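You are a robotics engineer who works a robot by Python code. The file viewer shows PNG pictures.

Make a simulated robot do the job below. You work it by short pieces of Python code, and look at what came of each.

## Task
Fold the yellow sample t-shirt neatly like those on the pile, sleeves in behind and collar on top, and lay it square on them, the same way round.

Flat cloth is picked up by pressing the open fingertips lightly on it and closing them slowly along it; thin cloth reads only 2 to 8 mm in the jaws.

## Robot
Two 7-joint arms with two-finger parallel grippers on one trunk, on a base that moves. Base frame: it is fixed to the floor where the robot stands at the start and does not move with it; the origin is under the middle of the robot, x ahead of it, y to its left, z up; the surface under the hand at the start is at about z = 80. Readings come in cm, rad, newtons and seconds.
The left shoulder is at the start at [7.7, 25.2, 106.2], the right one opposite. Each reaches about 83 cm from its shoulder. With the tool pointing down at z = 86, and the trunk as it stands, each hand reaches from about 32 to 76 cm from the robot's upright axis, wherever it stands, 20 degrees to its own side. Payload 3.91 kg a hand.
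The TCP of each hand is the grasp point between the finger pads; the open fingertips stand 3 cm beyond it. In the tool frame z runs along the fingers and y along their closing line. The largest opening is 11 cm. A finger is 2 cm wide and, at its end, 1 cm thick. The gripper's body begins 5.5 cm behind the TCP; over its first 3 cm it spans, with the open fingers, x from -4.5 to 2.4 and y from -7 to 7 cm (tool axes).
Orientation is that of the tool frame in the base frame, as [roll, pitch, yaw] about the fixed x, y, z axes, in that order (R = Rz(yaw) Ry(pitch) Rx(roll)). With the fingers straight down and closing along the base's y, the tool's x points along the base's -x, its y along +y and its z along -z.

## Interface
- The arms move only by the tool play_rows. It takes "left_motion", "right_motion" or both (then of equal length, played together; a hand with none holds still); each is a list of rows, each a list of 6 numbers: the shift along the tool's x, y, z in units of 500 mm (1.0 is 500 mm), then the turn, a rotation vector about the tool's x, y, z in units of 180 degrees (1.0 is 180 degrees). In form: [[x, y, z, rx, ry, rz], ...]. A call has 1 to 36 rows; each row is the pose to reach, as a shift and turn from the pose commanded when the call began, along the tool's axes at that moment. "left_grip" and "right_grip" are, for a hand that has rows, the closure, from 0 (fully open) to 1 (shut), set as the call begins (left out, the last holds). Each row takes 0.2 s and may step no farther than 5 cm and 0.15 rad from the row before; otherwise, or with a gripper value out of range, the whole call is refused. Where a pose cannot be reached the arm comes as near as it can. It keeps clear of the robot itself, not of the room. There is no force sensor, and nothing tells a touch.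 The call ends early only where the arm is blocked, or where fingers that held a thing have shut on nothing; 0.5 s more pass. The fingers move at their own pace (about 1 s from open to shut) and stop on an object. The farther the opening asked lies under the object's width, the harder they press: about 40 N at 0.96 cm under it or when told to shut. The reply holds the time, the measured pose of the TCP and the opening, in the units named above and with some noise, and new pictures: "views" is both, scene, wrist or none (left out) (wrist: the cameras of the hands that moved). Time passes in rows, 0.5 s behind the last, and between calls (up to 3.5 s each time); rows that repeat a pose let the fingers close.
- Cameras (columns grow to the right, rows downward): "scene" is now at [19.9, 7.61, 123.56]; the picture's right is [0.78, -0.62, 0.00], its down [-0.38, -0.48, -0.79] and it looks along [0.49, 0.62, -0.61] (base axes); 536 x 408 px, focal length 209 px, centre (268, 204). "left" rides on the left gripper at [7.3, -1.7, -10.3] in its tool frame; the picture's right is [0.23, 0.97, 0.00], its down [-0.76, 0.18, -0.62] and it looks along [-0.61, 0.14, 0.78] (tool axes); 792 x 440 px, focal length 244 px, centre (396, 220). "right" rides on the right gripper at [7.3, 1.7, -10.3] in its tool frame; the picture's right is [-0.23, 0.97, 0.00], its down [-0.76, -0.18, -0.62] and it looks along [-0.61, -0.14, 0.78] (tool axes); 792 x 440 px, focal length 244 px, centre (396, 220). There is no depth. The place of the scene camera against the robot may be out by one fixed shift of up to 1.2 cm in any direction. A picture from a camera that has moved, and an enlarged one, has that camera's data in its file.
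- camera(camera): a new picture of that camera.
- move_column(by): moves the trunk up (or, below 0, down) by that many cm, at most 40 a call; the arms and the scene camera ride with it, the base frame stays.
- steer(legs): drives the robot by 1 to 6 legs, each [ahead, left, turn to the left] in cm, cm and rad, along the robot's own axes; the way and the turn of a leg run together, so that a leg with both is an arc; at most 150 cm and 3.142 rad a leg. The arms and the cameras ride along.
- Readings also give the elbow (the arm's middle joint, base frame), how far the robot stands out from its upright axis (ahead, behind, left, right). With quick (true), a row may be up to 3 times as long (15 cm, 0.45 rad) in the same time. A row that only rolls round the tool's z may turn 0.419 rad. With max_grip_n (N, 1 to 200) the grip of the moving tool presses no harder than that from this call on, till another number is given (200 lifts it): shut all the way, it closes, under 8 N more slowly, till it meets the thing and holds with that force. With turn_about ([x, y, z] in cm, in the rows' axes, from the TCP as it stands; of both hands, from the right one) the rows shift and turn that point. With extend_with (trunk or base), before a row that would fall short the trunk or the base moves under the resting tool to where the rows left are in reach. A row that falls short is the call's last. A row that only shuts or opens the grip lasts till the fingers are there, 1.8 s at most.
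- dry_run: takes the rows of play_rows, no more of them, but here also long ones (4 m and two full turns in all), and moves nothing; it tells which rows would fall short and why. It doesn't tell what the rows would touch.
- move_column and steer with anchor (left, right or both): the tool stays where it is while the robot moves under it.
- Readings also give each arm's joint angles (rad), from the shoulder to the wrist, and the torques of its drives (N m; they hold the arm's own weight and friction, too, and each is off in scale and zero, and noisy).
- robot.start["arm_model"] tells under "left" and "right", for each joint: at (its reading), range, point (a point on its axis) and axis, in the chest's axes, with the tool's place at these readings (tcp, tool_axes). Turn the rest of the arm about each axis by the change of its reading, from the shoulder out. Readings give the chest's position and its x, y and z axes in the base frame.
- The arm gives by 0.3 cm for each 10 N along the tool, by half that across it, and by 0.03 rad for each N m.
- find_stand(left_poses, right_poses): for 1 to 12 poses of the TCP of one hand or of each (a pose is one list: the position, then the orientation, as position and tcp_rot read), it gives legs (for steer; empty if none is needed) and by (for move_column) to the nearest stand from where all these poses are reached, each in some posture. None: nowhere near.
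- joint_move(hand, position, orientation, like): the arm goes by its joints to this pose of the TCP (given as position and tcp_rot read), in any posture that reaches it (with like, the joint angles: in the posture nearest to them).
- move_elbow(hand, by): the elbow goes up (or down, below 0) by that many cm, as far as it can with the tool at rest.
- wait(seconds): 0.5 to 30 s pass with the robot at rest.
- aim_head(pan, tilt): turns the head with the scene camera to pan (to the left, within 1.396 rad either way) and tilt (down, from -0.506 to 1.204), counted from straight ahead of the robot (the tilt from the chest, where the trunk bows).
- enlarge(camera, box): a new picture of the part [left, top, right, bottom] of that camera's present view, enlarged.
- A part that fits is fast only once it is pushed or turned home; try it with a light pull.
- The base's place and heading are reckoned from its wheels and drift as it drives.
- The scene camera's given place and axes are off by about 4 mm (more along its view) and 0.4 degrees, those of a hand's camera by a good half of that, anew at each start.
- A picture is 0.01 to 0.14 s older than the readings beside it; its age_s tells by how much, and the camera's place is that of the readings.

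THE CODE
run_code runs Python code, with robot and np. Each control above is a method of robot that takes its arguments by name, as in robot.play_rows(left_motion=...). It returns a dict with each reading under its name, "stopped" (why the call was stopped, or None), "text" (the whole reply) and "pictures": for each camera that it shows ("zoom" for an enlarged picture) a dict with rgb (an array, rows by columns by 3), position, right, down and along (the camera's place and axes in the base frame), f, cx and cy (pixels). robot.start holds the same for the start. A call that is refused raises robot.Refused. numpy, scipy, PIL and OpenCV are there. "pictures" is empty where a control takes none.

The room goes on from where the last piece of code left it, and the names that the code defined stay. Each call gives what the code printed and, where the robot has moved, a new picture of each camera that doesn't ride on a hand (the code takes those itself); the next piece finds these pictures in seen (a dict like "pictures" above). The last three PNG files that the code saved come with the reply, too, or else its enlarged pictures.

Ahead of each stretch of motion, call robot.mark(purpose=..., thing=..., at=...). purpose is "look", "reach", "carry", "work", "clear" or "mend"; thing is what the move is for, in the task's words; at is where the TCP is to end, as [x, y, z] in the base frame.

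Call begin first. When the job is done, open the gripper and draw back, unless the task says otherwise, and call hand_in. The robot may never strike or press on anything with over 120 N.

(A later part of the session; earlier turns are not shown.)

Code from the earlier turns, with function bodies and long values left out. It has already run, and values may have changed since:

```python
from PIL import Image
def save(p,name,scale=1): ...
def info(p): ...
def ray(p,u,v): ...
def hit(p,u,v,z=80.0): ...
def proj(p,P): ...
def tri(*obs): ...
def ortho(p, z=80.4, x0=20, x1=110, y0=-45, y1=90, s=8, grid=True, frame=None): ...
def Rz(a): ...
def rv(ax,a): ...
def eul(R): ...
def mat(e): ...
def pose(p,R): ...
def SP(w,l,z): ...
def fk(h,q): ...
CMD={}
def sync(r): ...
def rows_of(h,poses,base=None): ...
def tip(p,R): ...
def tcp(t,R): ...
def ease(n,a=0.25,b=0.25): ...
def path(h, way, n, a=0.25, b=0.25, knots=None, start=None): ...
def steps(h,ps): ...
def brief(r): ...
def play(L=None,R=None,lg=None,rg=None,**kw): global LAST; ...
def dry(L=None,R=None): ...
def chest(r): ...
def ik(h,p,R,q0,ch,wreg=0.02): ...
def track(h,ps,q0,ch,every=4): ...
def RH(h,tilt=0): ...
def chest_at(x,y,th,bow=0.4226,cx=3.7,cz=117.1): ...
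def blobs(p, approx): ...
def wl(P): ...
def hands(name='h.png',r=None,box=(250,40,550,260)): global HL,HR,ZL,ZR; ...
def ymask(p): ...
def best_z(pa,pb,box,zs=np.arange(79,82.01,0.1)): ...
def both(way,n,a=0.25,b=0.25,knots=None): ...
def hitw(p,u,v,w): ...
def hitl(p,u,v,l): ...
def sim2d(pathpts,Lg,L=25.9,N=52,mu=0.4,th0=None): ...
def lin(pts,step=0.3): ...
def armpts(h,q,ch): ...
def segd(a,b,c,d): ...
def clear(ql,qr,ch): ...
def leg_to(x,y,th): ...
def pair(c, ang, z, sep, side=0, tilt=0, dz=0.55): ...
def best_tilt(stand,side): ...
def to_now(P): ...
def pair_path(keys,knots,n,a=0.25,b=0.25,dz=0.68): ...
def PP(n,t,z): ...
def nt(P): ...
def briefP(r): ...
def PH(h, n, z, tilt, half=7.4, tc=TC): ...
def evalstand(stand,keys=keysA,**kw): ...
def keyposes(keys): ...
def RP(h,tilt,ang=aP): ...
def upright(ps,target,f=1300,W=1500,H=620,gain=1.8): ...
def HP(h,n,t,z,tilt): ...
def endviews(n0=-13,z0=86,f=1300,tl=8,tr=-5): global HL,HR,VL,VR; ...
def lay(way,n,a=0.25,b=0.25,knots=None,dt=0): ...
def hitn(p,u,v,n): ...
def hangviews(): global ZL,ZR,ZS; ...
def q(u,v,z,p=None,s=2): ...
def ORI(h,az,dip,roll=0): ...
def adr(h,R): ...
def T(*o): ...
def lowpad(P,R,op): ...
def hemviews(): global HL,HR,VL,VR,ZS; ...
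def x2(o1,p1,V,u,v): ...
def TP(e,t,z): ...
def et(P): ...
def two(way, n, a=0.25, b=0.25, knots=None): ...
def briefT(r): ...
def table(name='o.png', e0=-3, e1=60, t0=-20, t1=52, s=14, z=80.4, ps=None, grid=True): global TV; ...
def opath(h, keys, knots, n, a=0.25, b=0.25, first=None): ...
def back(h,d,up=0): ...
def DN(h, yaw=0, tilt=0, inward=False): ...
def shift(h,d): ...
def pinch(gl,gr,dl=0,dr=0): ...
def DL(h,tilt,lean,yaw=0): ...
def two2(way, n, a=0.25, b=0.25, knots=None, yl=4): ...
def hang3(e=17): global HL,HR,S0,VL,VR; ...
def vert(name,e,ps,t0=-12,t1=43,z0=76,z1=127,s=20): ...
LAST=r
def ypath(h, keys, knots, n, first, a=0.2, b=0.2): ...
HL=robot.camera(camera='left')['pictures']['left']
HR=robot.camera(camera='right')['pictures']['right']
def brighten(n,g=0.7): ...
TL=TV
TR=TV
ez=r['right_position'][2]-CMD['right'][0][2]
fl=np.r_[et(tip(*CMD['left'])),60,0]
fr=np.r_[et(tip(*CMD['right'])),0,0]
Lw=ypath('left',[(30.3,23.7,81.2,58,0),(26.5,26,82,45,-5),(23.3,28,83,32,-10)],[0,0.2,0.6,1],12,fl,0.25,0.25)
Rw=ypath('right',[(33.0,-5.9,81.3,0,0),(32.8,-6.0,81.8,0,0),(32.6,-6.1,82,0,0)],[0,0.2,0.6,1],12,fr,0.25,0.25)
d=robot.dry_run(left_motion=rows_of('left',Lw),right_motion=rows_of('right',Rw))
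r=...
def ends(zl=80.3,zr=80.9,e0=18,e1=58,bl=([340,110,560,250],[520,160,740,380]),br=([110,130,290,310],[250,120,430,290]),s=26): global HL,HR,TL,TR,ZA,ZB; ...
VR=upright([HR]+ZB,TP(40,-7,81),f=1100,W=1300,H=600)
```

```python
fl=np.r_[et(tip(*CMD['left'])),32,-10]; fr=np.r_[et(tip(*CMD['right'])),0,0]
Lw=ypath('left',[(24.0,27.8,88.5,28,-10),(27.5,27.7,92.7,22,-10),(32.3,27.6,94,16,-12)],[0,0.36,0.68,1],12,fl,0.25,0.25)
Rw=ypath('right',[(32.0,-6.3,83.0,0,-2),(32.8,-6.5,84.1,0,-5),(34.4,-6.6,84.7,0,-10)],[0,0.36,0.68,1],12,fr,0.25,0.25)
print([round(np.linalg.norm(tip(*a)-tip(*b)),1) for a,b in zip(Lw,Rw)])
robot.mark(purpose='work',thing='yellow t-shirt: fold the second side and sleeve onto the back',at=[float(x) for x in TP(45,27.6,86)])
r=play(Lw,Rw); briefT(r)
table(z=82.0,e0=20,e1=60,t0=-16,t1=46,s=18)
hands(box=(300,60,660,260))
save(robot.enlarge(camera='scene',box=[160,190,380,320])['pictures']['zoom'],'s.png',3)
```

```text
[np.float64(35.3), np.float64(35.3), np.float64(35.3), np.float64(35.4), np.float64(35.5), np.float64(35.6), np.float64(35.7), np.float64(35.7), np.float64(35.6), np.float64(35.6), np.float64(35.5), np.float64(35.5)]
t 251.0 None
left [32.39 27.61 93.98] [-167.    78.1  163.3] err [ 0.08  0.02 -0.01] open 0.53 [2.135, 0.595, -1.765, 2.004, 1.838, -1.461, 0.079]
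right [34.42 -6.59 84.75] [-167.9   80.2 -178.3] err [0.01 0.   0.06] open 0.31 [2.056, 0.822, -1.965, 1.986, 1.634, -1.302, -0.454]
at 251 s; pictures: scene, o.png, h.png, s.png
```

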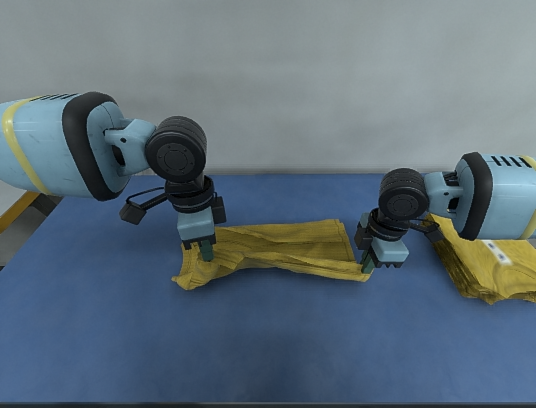

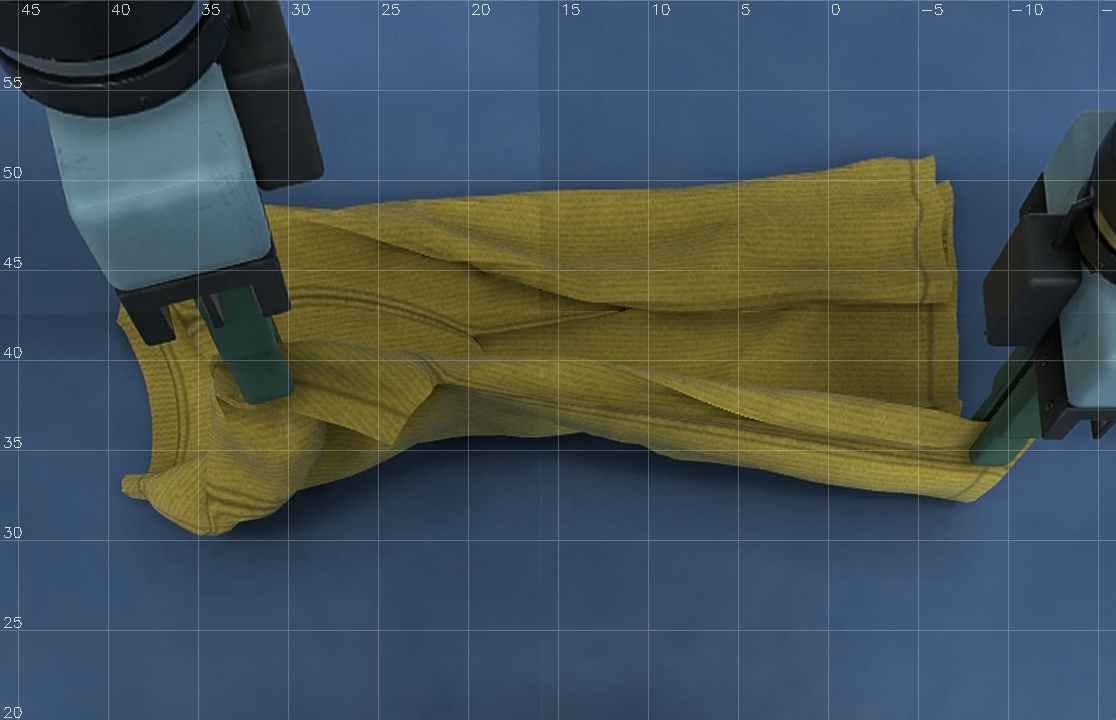

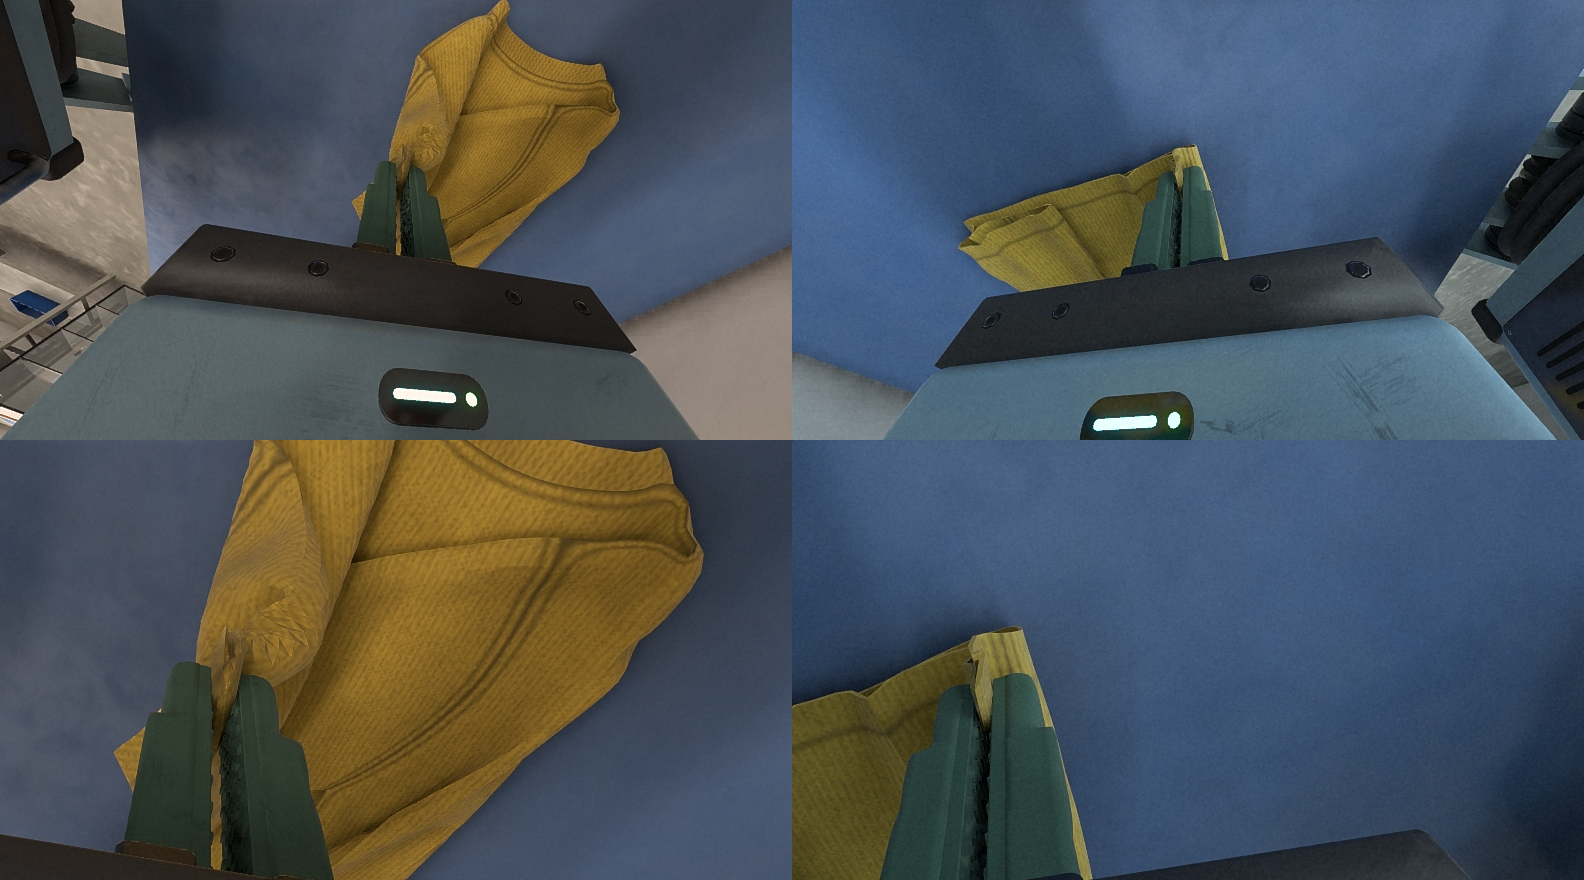

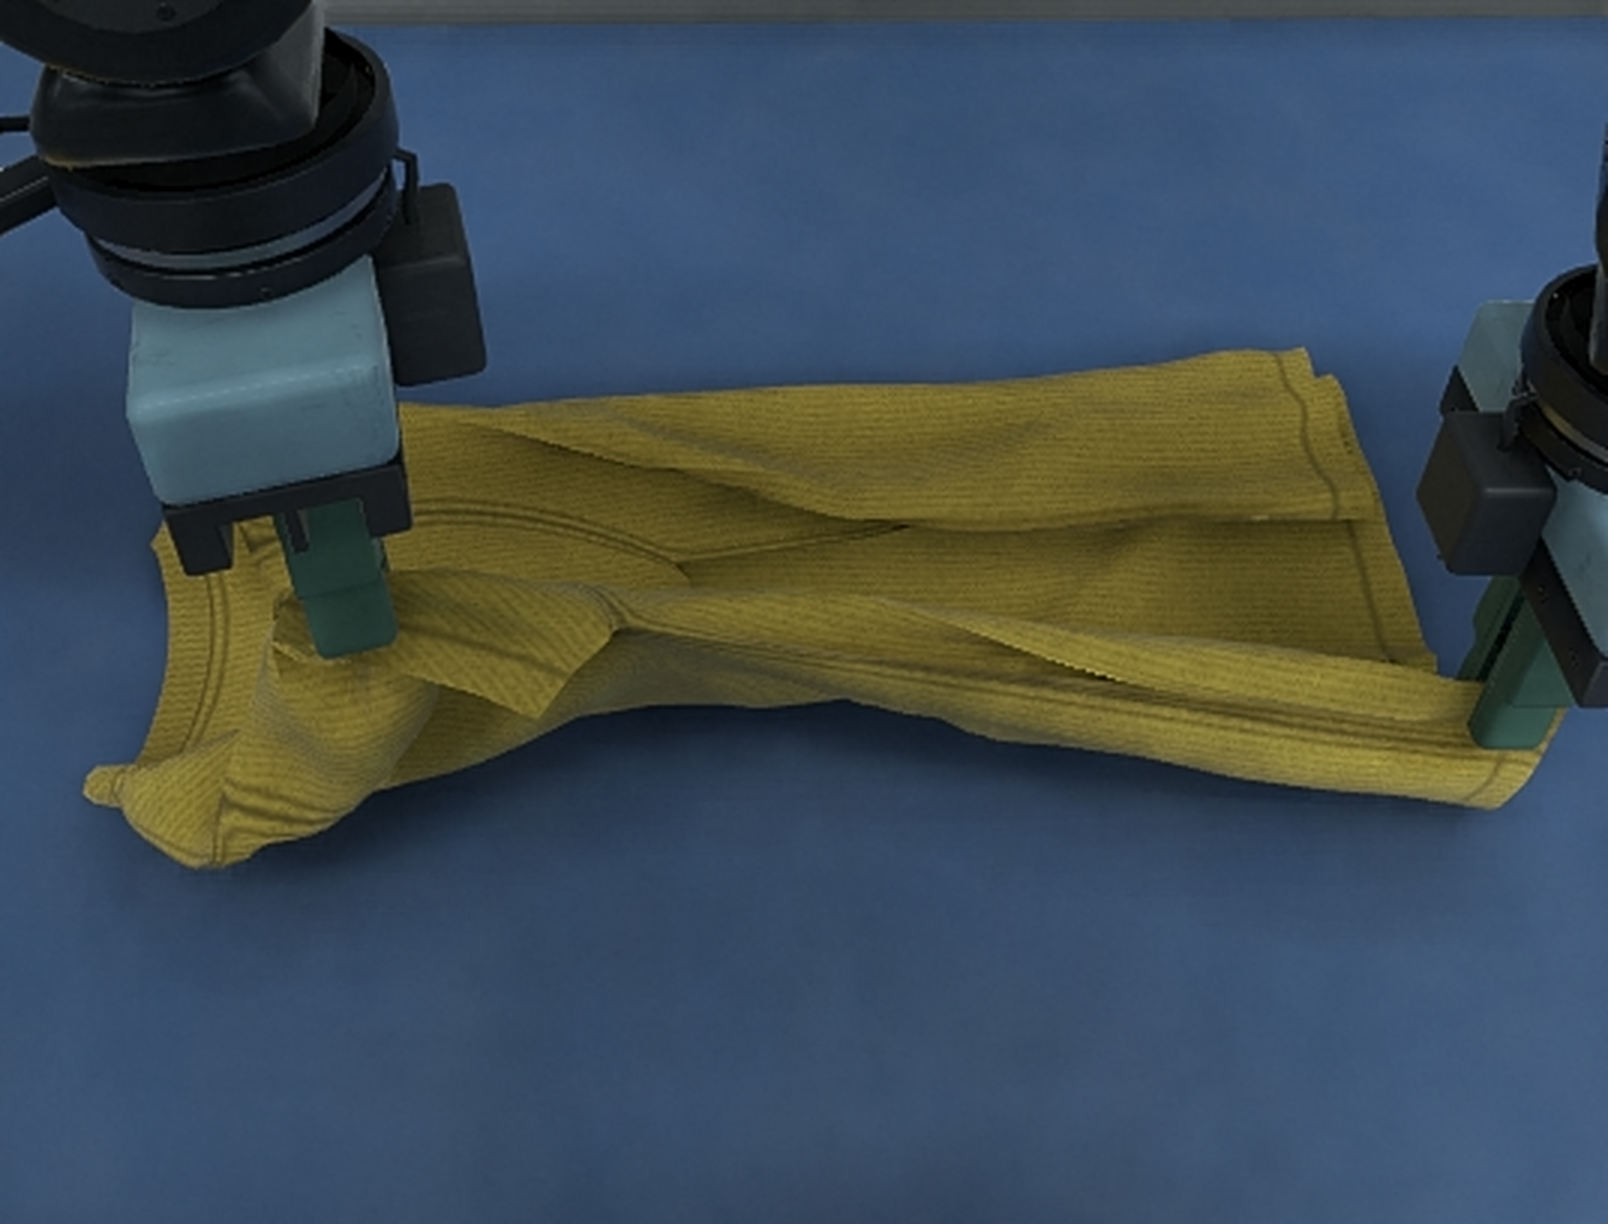

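```python
fl=np.r_[et(tip(*CMD['left'])),16,-12]; fr=np.r_[et(tip(*CMD['right'])),0,-10]
Lw=ypath('left',[(37,27.6,105,10,0),(43,27.6,116,5,15)],[0,0.5,1],14,fl,0.25,0.25)
Rw=ypath('right',[(38.5,-6.5,96.5,0,0),(44,-6.6,108.3,0,12)],[0,0.5,1],14,fr,0.25,0.25)
print([float(round(np.linalg.norm(tip(*a)-tip(*b)),1)) for a,b in zip(Lw,Rw)])
d=robot.dry_run(left_motion=rows_of('left',Lw),right_motion=rows_of('right',Rw)); print(d['text'])
if 'every row is in reach' in d['text']:
    robot.mark(purpose='mend',thing='yellow t-shirt: open it out again, its two plies have slid apart',at=[float(x) for x in Lw[-1][0]])
    r=play(Lw,Rw); briefT(r)
    hands(box=(280,0,580,200))
    save(robot.enlarge(camera='scene',box=[130,110,410,290])['pictures']['zoom'],'s.png',3)
```

```text
[35.5, 35.4, 35.4, 35.3, 35.3, 35.2, 35.2, 35.1, 35.1, 35.1, 35.1, 35.1, 35.1, 35.1]
every row is in reach
t 254.5 None
left [ 43.05  27.65 115.97] [13.1 74.9 -5.7] err [ 0.03  0.07 -0.03] open 0.53 [2.484, 0.552, -1.553, 1.778, 1.791, -1.662, -0.237]
right [ 44.04  -6.54 108.35] [12.7 78.1  1.1] err [0.03 0.08 0.06] open 0.31 [2.449, 0.813, -1.74, 1.892, 1.737, -1.532, -0.517]
at 255 s; pictures: scene, h.png, s.png
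```

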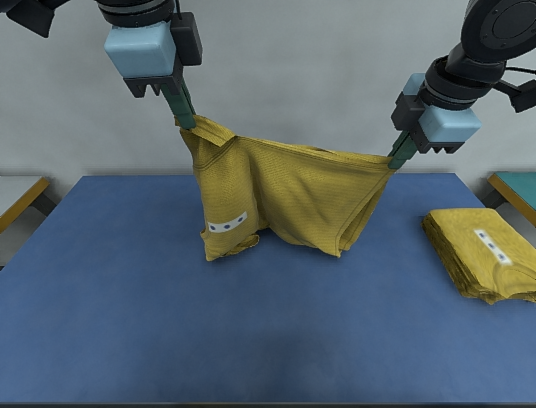

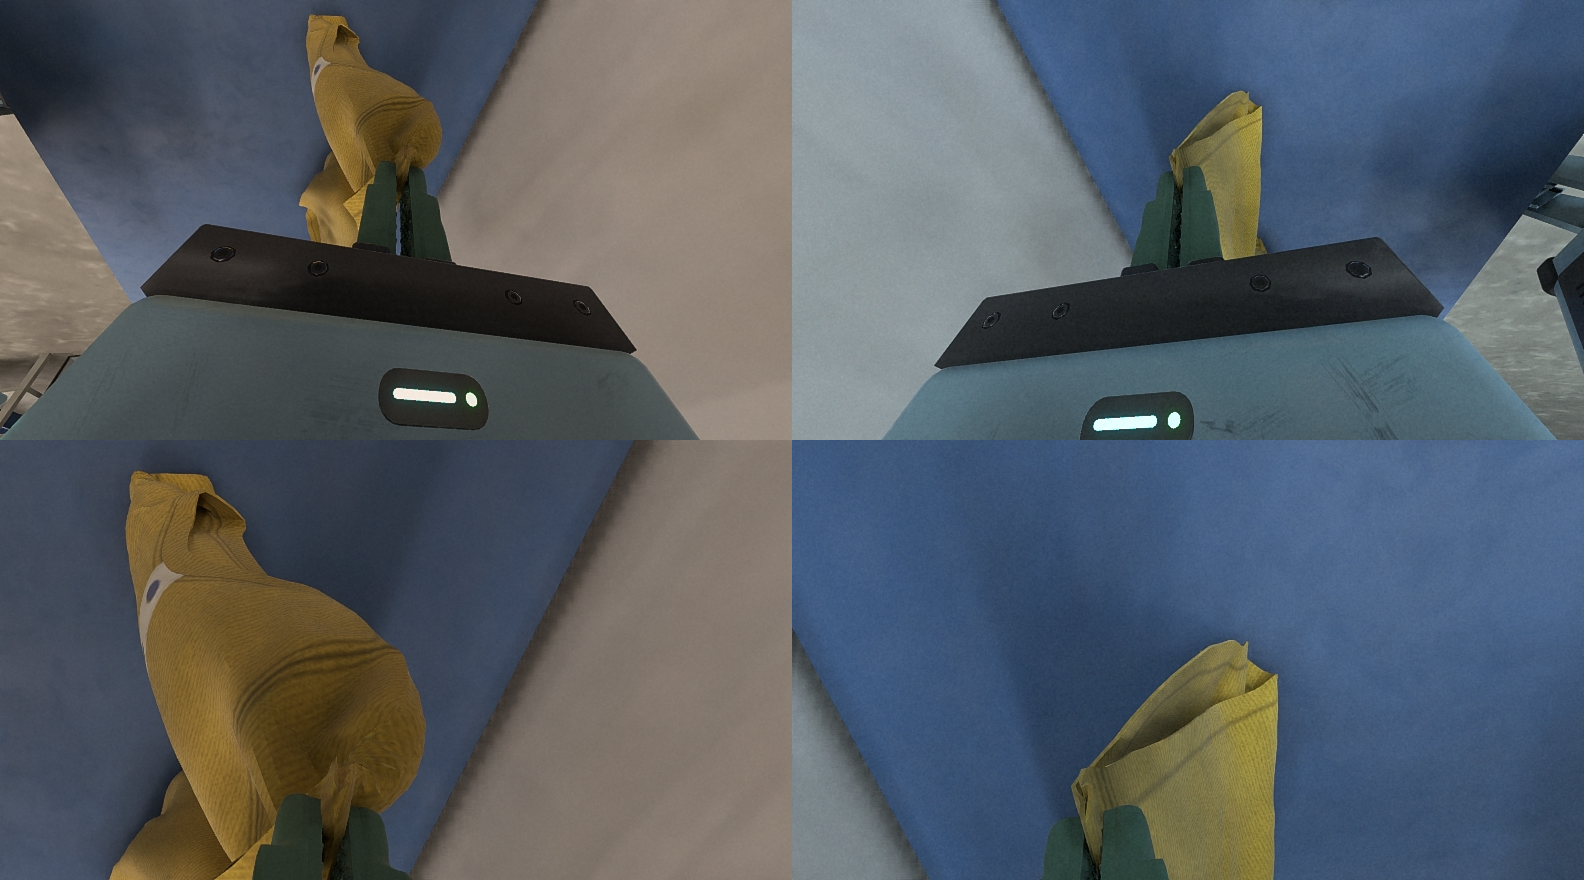

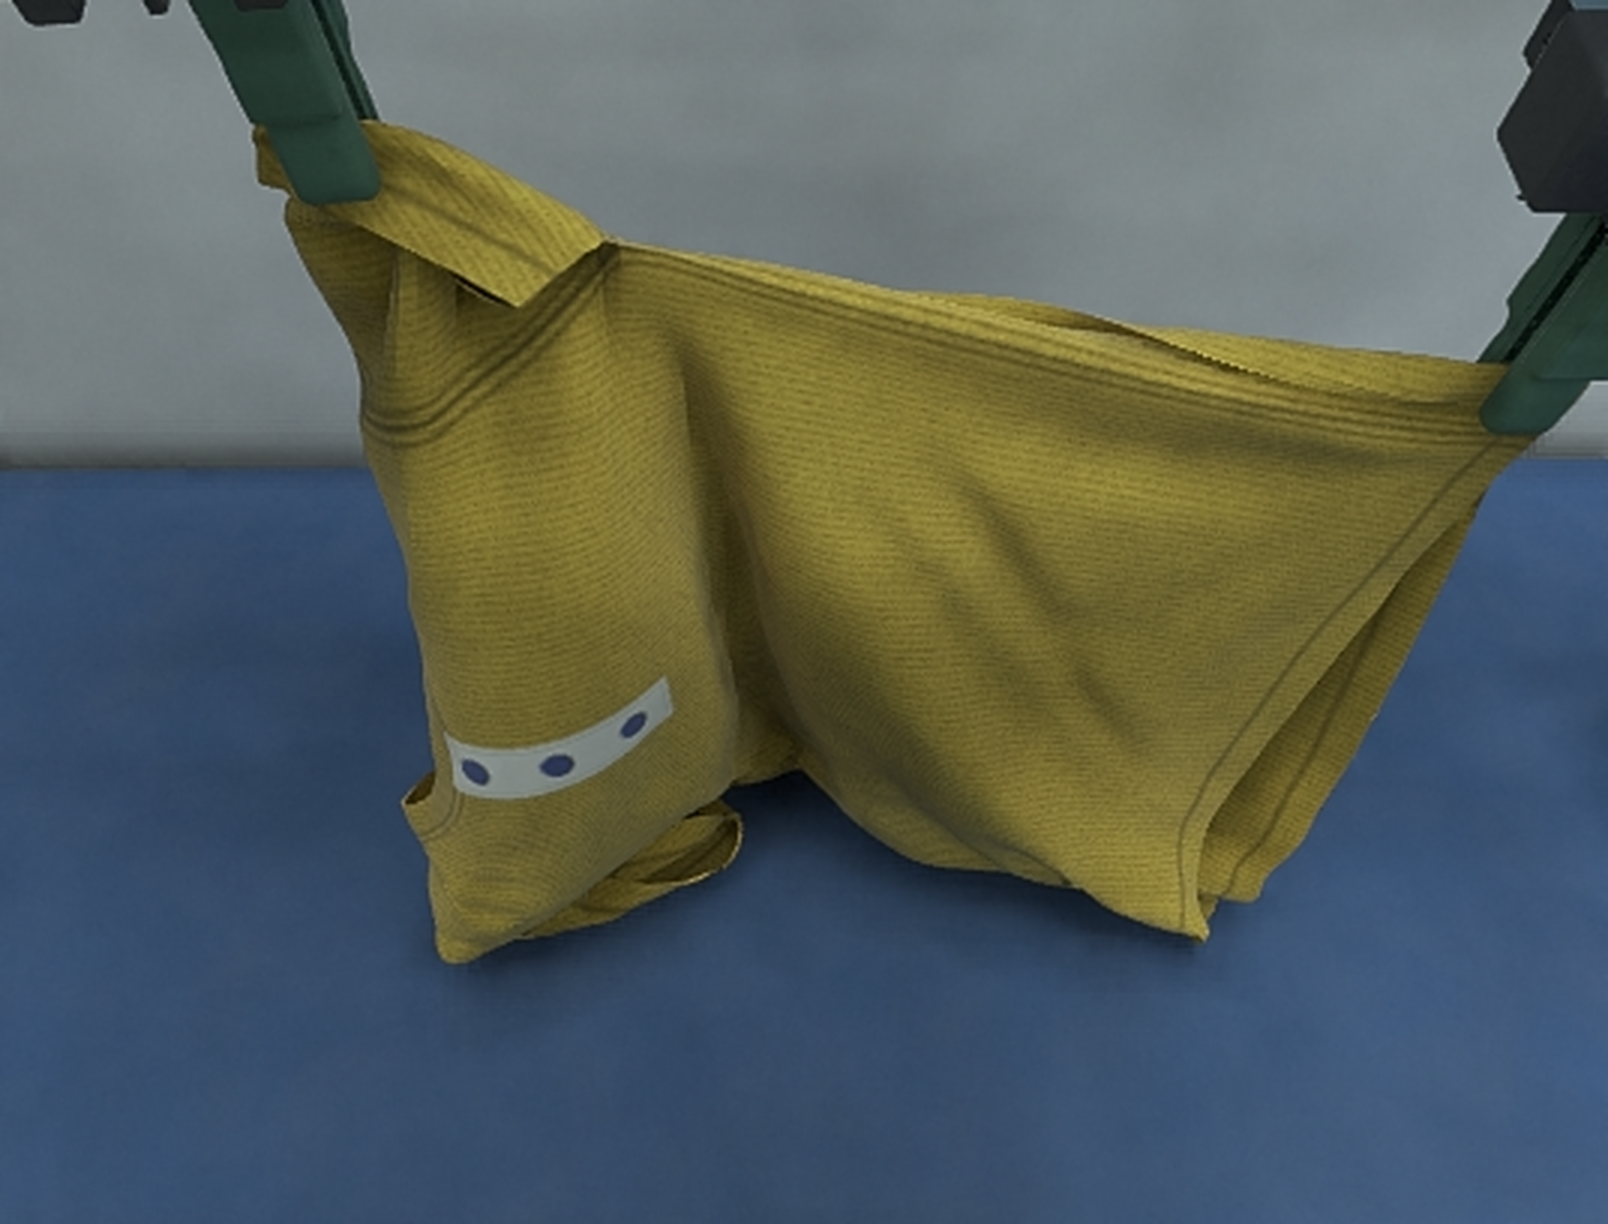

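```python
fl=np.r_[et(tip(*CMD['left'])),5,15]; fr=np.r_[et(tip(*CMD['right'])),0,12]
Lw=ypath('left',[(48,22,127,-3,32),(60,12,132,-12,52)],[0,0.5,1],14,fl,0.25,0.25)
Rw=ypath('right',[(47,-12,120.5,-8,30),(55.5,-21.8,125.5,-16,48)],[0,0.5,1],14,fr,0.25,0.25)
print([float(round(np.linalg.norm(tip(*a)-tip(*b)),1)) for a,b in zip(Lw,Rw)])
d=robot.dry_run(left_motion=rows_of('left',Lw),right_motion=rows_of('right',Rw)); print(d['text'])
if 'every row is in reach' in d['text']:
    r=play(Lw,Rw); briefT(r)
    hands(box=(280,0,580,200))
    save(robot.enlarge(camera='scene',box=[220,20,480,240])['pictures']['zoom'],'s.png',3)
```

```text
[35.0, 35.0, 34.9, 34.8, 34.7, 34.7, 34.6, 34.6, 34.6, 34.6, 34.6, 34.7, 34.7, 34.7]
every row is in reach
t 258.7 None
left [ 60.05  11.98 131.97] [13.7 37.8 11.9] err [ 0.04 -0.02 -0.04] open 0.5 [2.608, -0.04, -1.616, 0.972, 1.34, -1.384, -0.735]
right [ 55.57 -21.77 125.47] [ 13.8  42.1 -16. ] err [ 0.07  0.03 -0.03] open 0.31 [2.567, 1.038, -1.621, 1.646, 1.419, -1.306, -0.667]
at 260 s; pictures: scene, h.png, s.png
```

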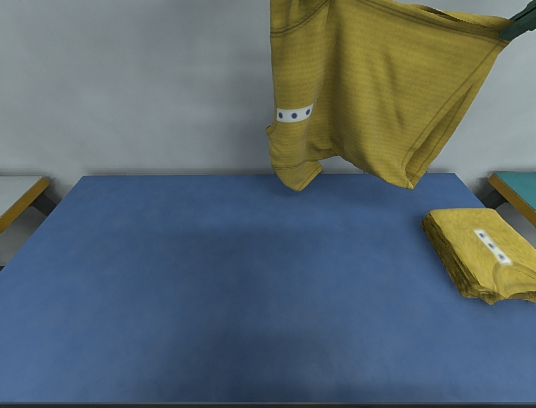

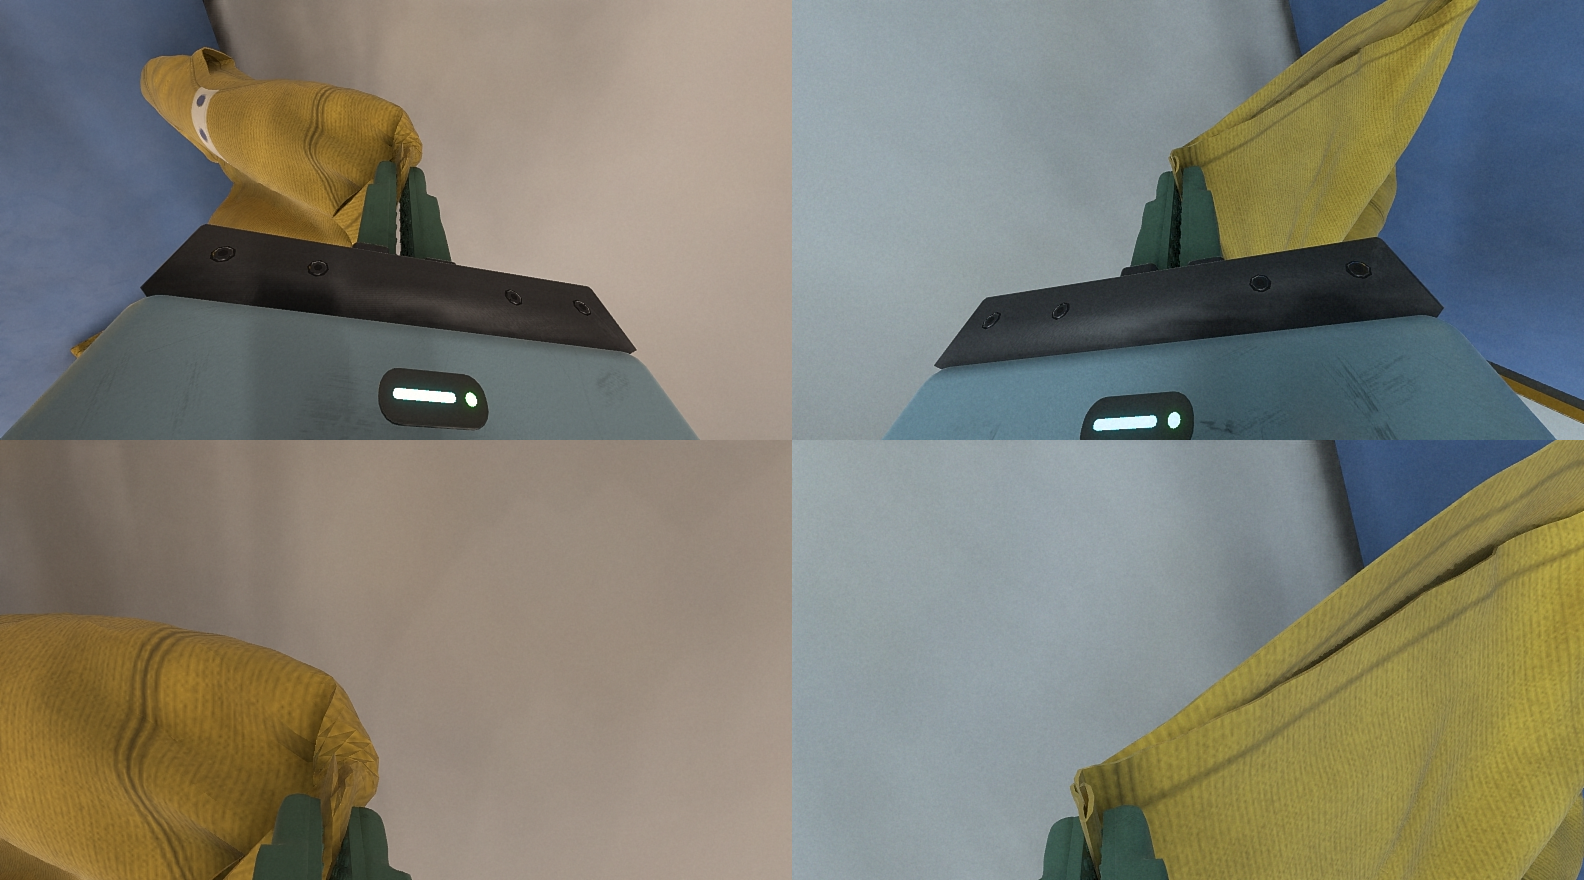

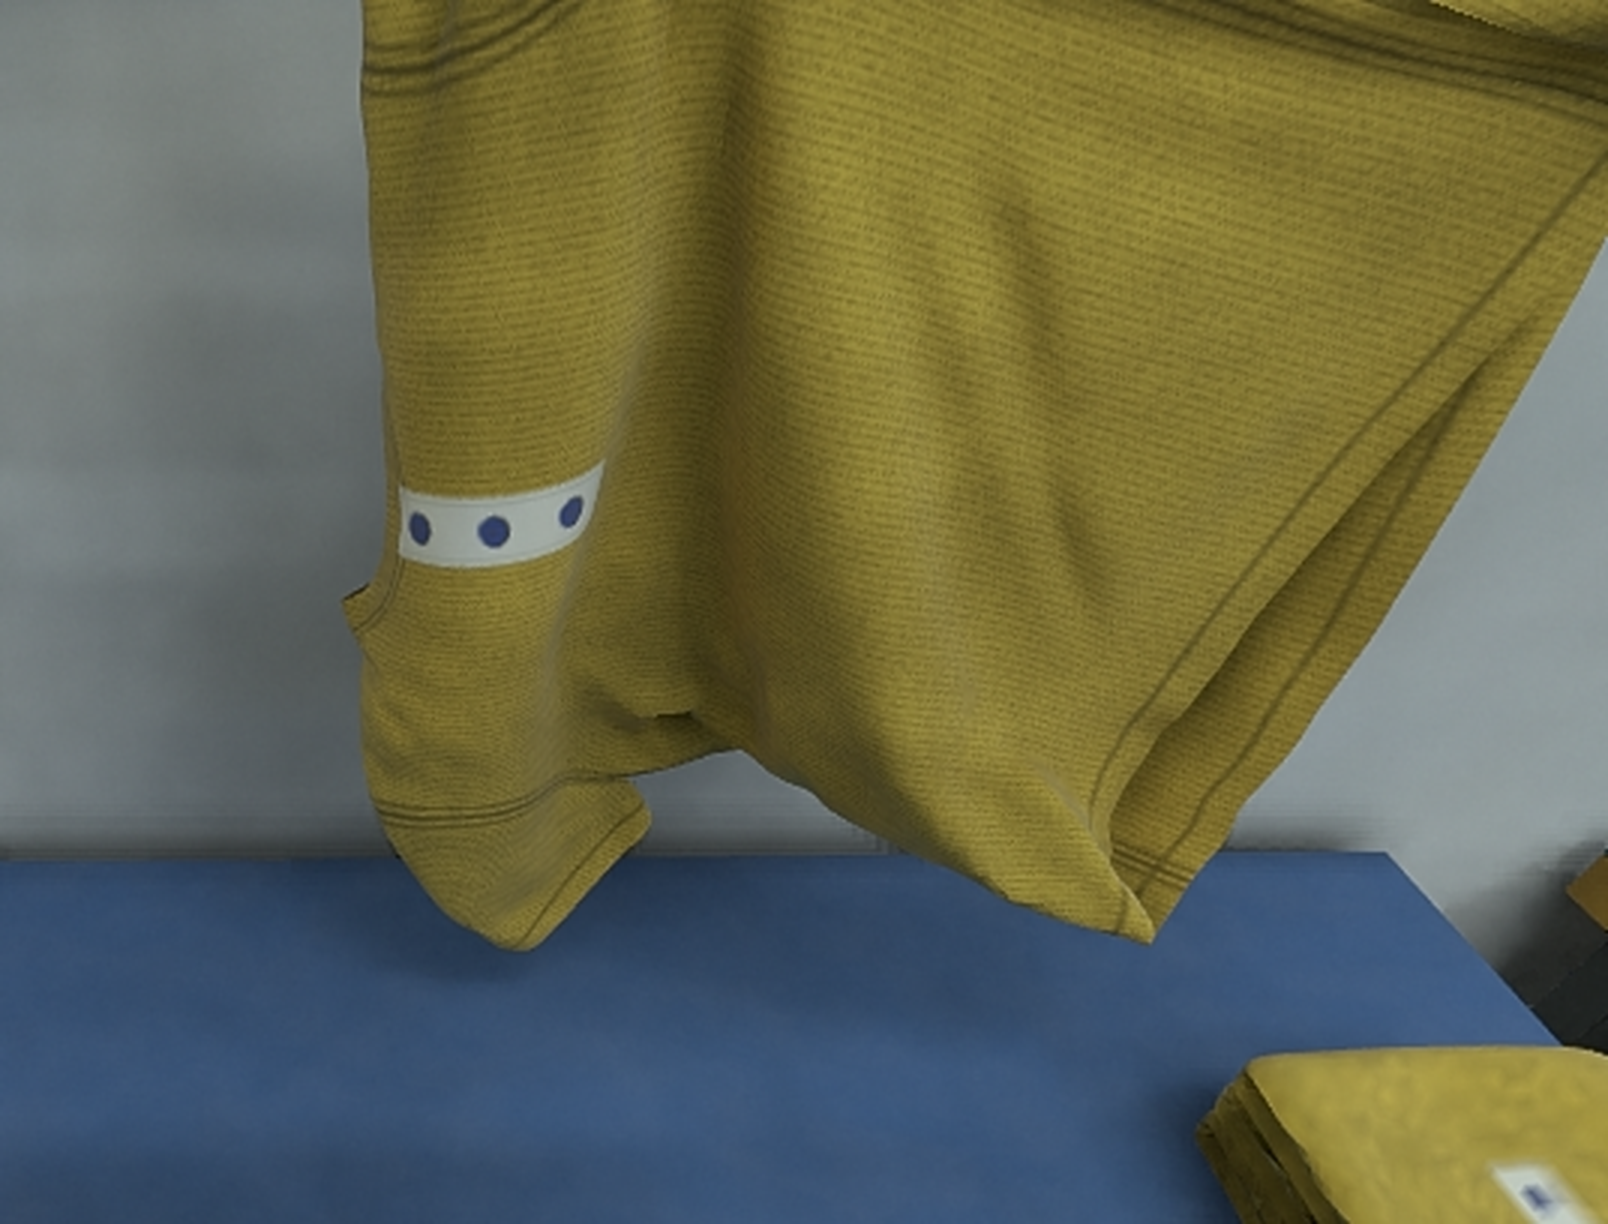

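```python
fl=np.r_[et(tip(*CMD['left'])),-12,52]; fr=np.r_[et(tip(*CMD['right'])),-16,48]
kn=[0,0.12,0.36,0.62,0.85,1]
Lw=ypath('left',[(56,16.5,129,-12,48),(47.5,25,117,-8,38),(39,34,103,-4,26),(31.5,42,89.5,0,14),(28,46,82.3,0,8)],kn,26,fl,0.15,0.2)
Rw=ypath('right',[(51.5,-17.3,122.5,-16,44),(43.5,-8.5,111.5,-14,34),(35.5,0.4,99,-12,22),(28.5,8.3,88,-10,10),(25.5,12.3,83,-10,3)],kn,26,fr,0.15,0.2)
print([float(round(np.linalg.norm(tip(*a)-tip(*b)),1)) for a,b in zip(Lw,Rw)][::3],steps('left',Lw))
d=robot.dry_run(left_motion=rows_of('left',Lw),right_motion=rows_of('right',Rw)); print(d['text'])
if 'every row is in reach' in d['text']:
    robot.mark(purpose='mend',thing='yellow t-shirt: lay it down open with both shoulders free',at=[float(x) for x in Lw[-1][0]])
    r=play(Lw,Rw); briefT(r)
    table(z=82.0,e0=18,e1=76,t0=-20,t1=56,s=15)
    hands(box=(280,60,680,280))
```

```text
[34.7, 34.7, 34.4, 34.2, 34.1, 34.0, 33.9, 33.8, 33.8] (np.float64(3.39), 0.046)
every row is in reach
t 267.1 None
left [28.07 45.96 82.3 ] [12.5 82.1 -1.3] err [ 0.08 -0.02 -0.  ] open 0.5 [2.037, 1.269, -2.112, 2.409, 1.056, -1.185, -0.314]
right [25.48 12.32 83.06] [ 13.8  87.1 -10.1] err [-0.02  0.02  0.06] open 0.31 [1.962, 0.276, -1.929, 2.18, 1.281, -1.309, 0.557]
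at 267 s; pictures: scene, o.png, h.png
```

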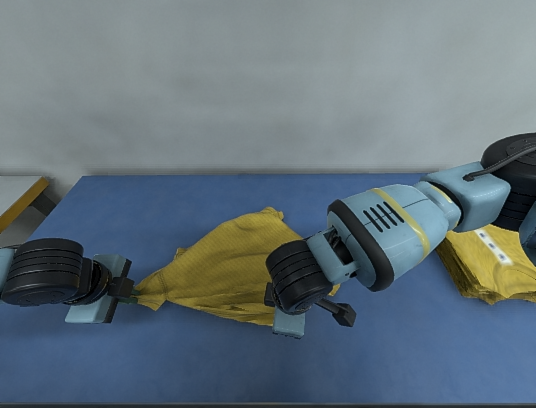

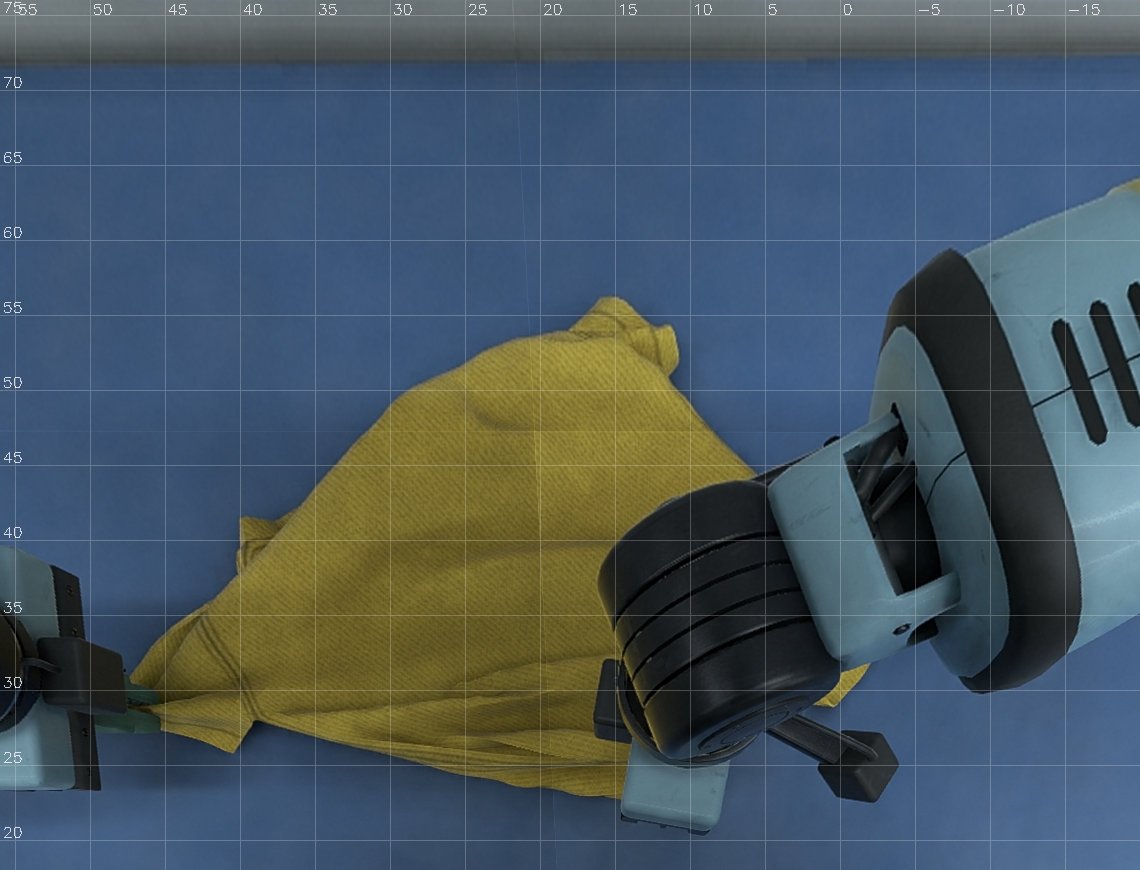

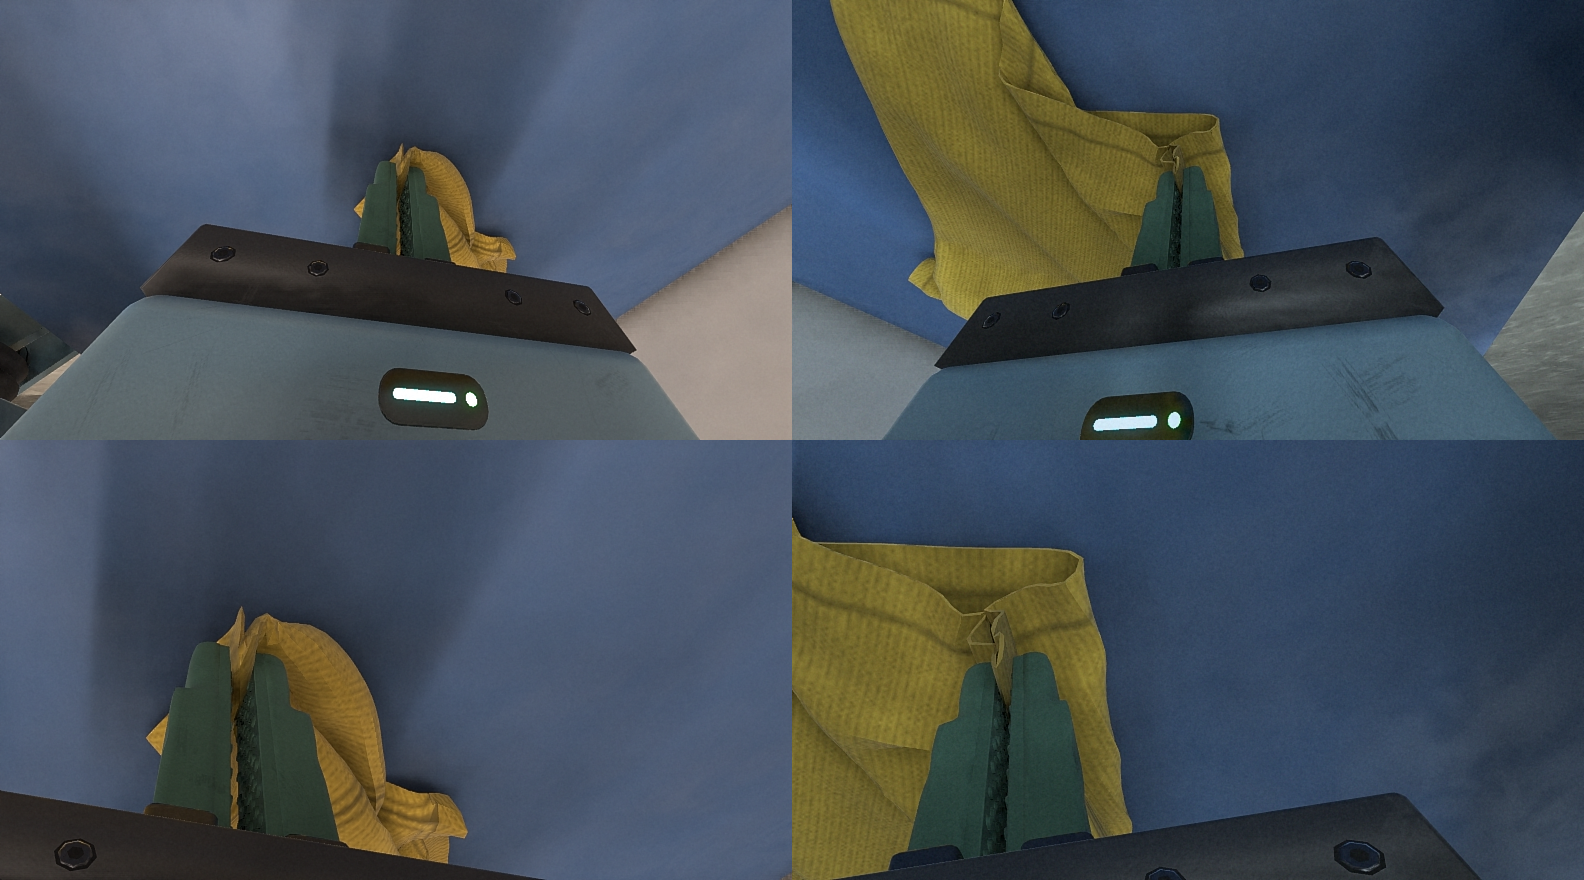

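```python
ch=chest(LAST)
kn=[0,0.33,0.66,1]
Lw=[CMD['left']]*4+opath('left',[(35,36,99,-5,60,-68),(39,28,119,-22,38,-135),(40,25,138,-31,20,-195)],kn,30,0.15,0.15)
Rw=[CMD['right']]*2+opath('right',[(25.5,11,89,25,80,-20),(27,-2,95,50,55,-55),(30,-8,96,65,30,-82)],[0,0.25,0.65,1],20,0.2,0.2); Rw+= [Rw[-1]]*12
ql=track('left',Lw,LAST['left_joint angles'],ch,8); qr=track('right',Rw,LAST['right_joint angles'],ch,8); print(steps('left',Lw),steps('right',Rw))
dry(Lw,Rw)
```

```text
0 [ 2.04  1.27 -2.11  2.41  1.05 -1.19 -0.31] 0.0 0.0 [ 29.  81. 115.]
8 [ 2.1   1.2  -1.98  2.49  1.07 -1.25  0.14] 0.0 0.0 [ 31.  80. 117.]
16 [ 2.24  1.08 -1.58  2.51  1.25 -1.28  1.06] 0.01 0.0 [ 35.  79. 121.]
24 [ 2.38  0.98 -1.29  2.31  1.47 -1.15  1.83] 0.0 0.0 [ 36.  78. 125.]
32 [ 2.49  0.88 -1.14  2.04  1.6  -1.08  2.47] 0.0 0.0 [ 38.  76. 128.]
33 [ 2.49  0.88 -1.13  2.03  1.6  -1.07  2.48] 0.0 0.0 [ 38.  76. 129.]
0 [ 1.96  0.28 -1.93  2.18  1.28 -1.31  0.56] 0.0 0.0 [ 69.   0. 114.]
8 [ 2.11  0.39 -1.85  2.43  1.23 -1.38  0.67] 0.0 0.0 [ 69.  -4. 119.]
16 [ 0.85  1.5  -0.65  2.51  1.37 -0.72 -0.26] 3.77 0.172 [ 47. -33. 114.]
24 [ 0.72  1.8  -0.84  2.51  1.93 -0.04 -0.83] 0.51 0.024 [ 44. -33. 122.]
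32 [ 0.66  1.81 -0.79  2.51  2.24 -0.02 -1.13] 0.51 0.024 [ 44. -33. 122.]
33 [ 0.66  1.81 -0.79  2.51  2.28 -0.02 -1.16] 0.51 0.024 [ 44. -33. 122.]
(np.float64(2.46), 0.119) (np.float64(2.71), 0.093)
left hand would fall short: row 12, 13, 14, 15, 16, 32, 33, 34 (row 12: joint 4 at its end (1 is at the shoulder); short by 2.2 cm and 0.105 rad; the last pose is in reach with the trunk moved by -5.0 cm; with extend_with the robot looks for a place from which the rows are in reach)
right hand would fall short: row 11, 12, 13, 14, 15, 16, 17, 18, 19, 20, 21, 22, 23, 24, 25, 26, 27, 28, 29, 30, 31, 32, 33, 34 (row 11: joint 4 at its end (1 is at the shoulder); short by 2.5 cm and 0.07 rad; the last pose is in reach with the trunk moved by 5.0 cm; with extend_with the robot looks for a place from which the rows are in reach)
at 267 s; pictures: scene
```

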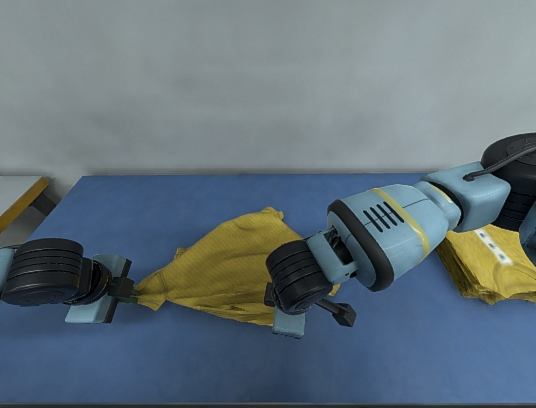

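```python
Lw=[CMD['left']]*4+opath('left',[(41,37,98,-5,62,-60),(47,28,118,-22,40,-120),(48,22,138,-33,20,-175)],kn,29,0.15,0.15)
Rw=[CMD['right']]*2+opath('right',[(27,11,89,22,83,-18),(34,0,95,48,58,-52),(39,-6,96,62,32,-80)],[0,0.25,0.65,1],20,0.2,0.2); Rw+= [Rw[-1]]*11
print(steps('left',Lw),steps('right',Rw))
d=robot.dry_run(left_motion=rows_of('left',Lw),right_motion=rows_of('right',Rw)); print(d['text'])
if 'every row is in reach' in d['text']:
    robot.mark(purpose='mend',thing='yellow t-shirt: hang it by one sleeve to take a shoulder in the air',at=[float(x) for x in Lw[-1][0]])
    r=play(Lw,Rw,rg=0.5); briefT(r)
    hands(box=(250,0,550,220))
    save(robot.enlarge(camera='scene',box=[150,0,360,260])['pictures']['zoom'],'s.png',3)
```

```text
(np.float64(2.63), 0.11) (np.float64(2.53), 0.097)
right hand would fall short: row 14, 15 (row 14: joint 4 at its end (1 is at the shoulder); short by 1.1 cm and 0.052 rad; another posture of the arm reaches the last pose; with extend_with the robot looks for a place from which the rows are in reach)
at 267 s; pictures: scene
```

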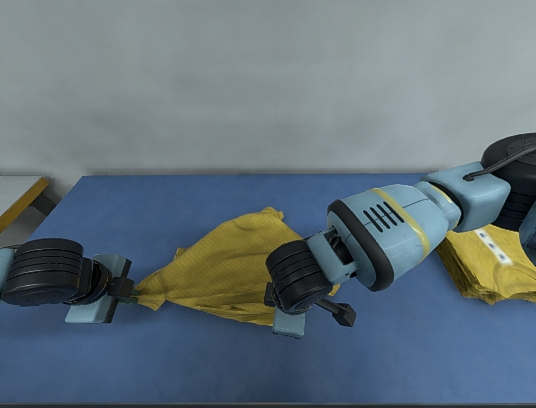

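```python
Rw=[CMD['right']]*2+opath('right',[(28,11,89,22,83,-18),(38,-1,95,52,60,-55),(41,-7,96,66,32,-80)],[0,0.25,0.65,1],20,0.2,0.2); Rw+= [Rw[-1]]*11
d=robot.dry_run(left_motion=rows_of('left',Lw),right_motion=rows_of('right',Rw)); print(d['text'])
if 'every row is in reach' in d['text']:
    robot.mark(purpose='mend',thing='yellow t-shirt: hang it by one sleeve to take a shoulder in the air',at=[float(x) for x in Lw[-1][0]])
    r=play(Lw,Rw,rg=0.5); briefT(r)
    hands(box=(250,0,550,220))
    save(robot.enlarge(camera='scene',box=[150,0,360,260])['pictures']['zoom'],'s.png',3)
```

```text
every row is in reach
t 274.8 None
left [ 47.97  21.97 138.02] [ -32.8   19.8 -175.1] err [-0.02 -0.04  0.01] open 0.48 [2.447, 0.73, -1.232, 1.778, 1.585, -0.965, 1.958]
right [40.98 -6.97 95.96] [ 66.   32.3 -80. ] err [-0.02  0.03 -0.03] open 5.46 [1.957, 1.407, -1.834, 2.231, 1.562, -0.339, -0.384]
at 276 s; pictures: scene, h.png, s.png
```

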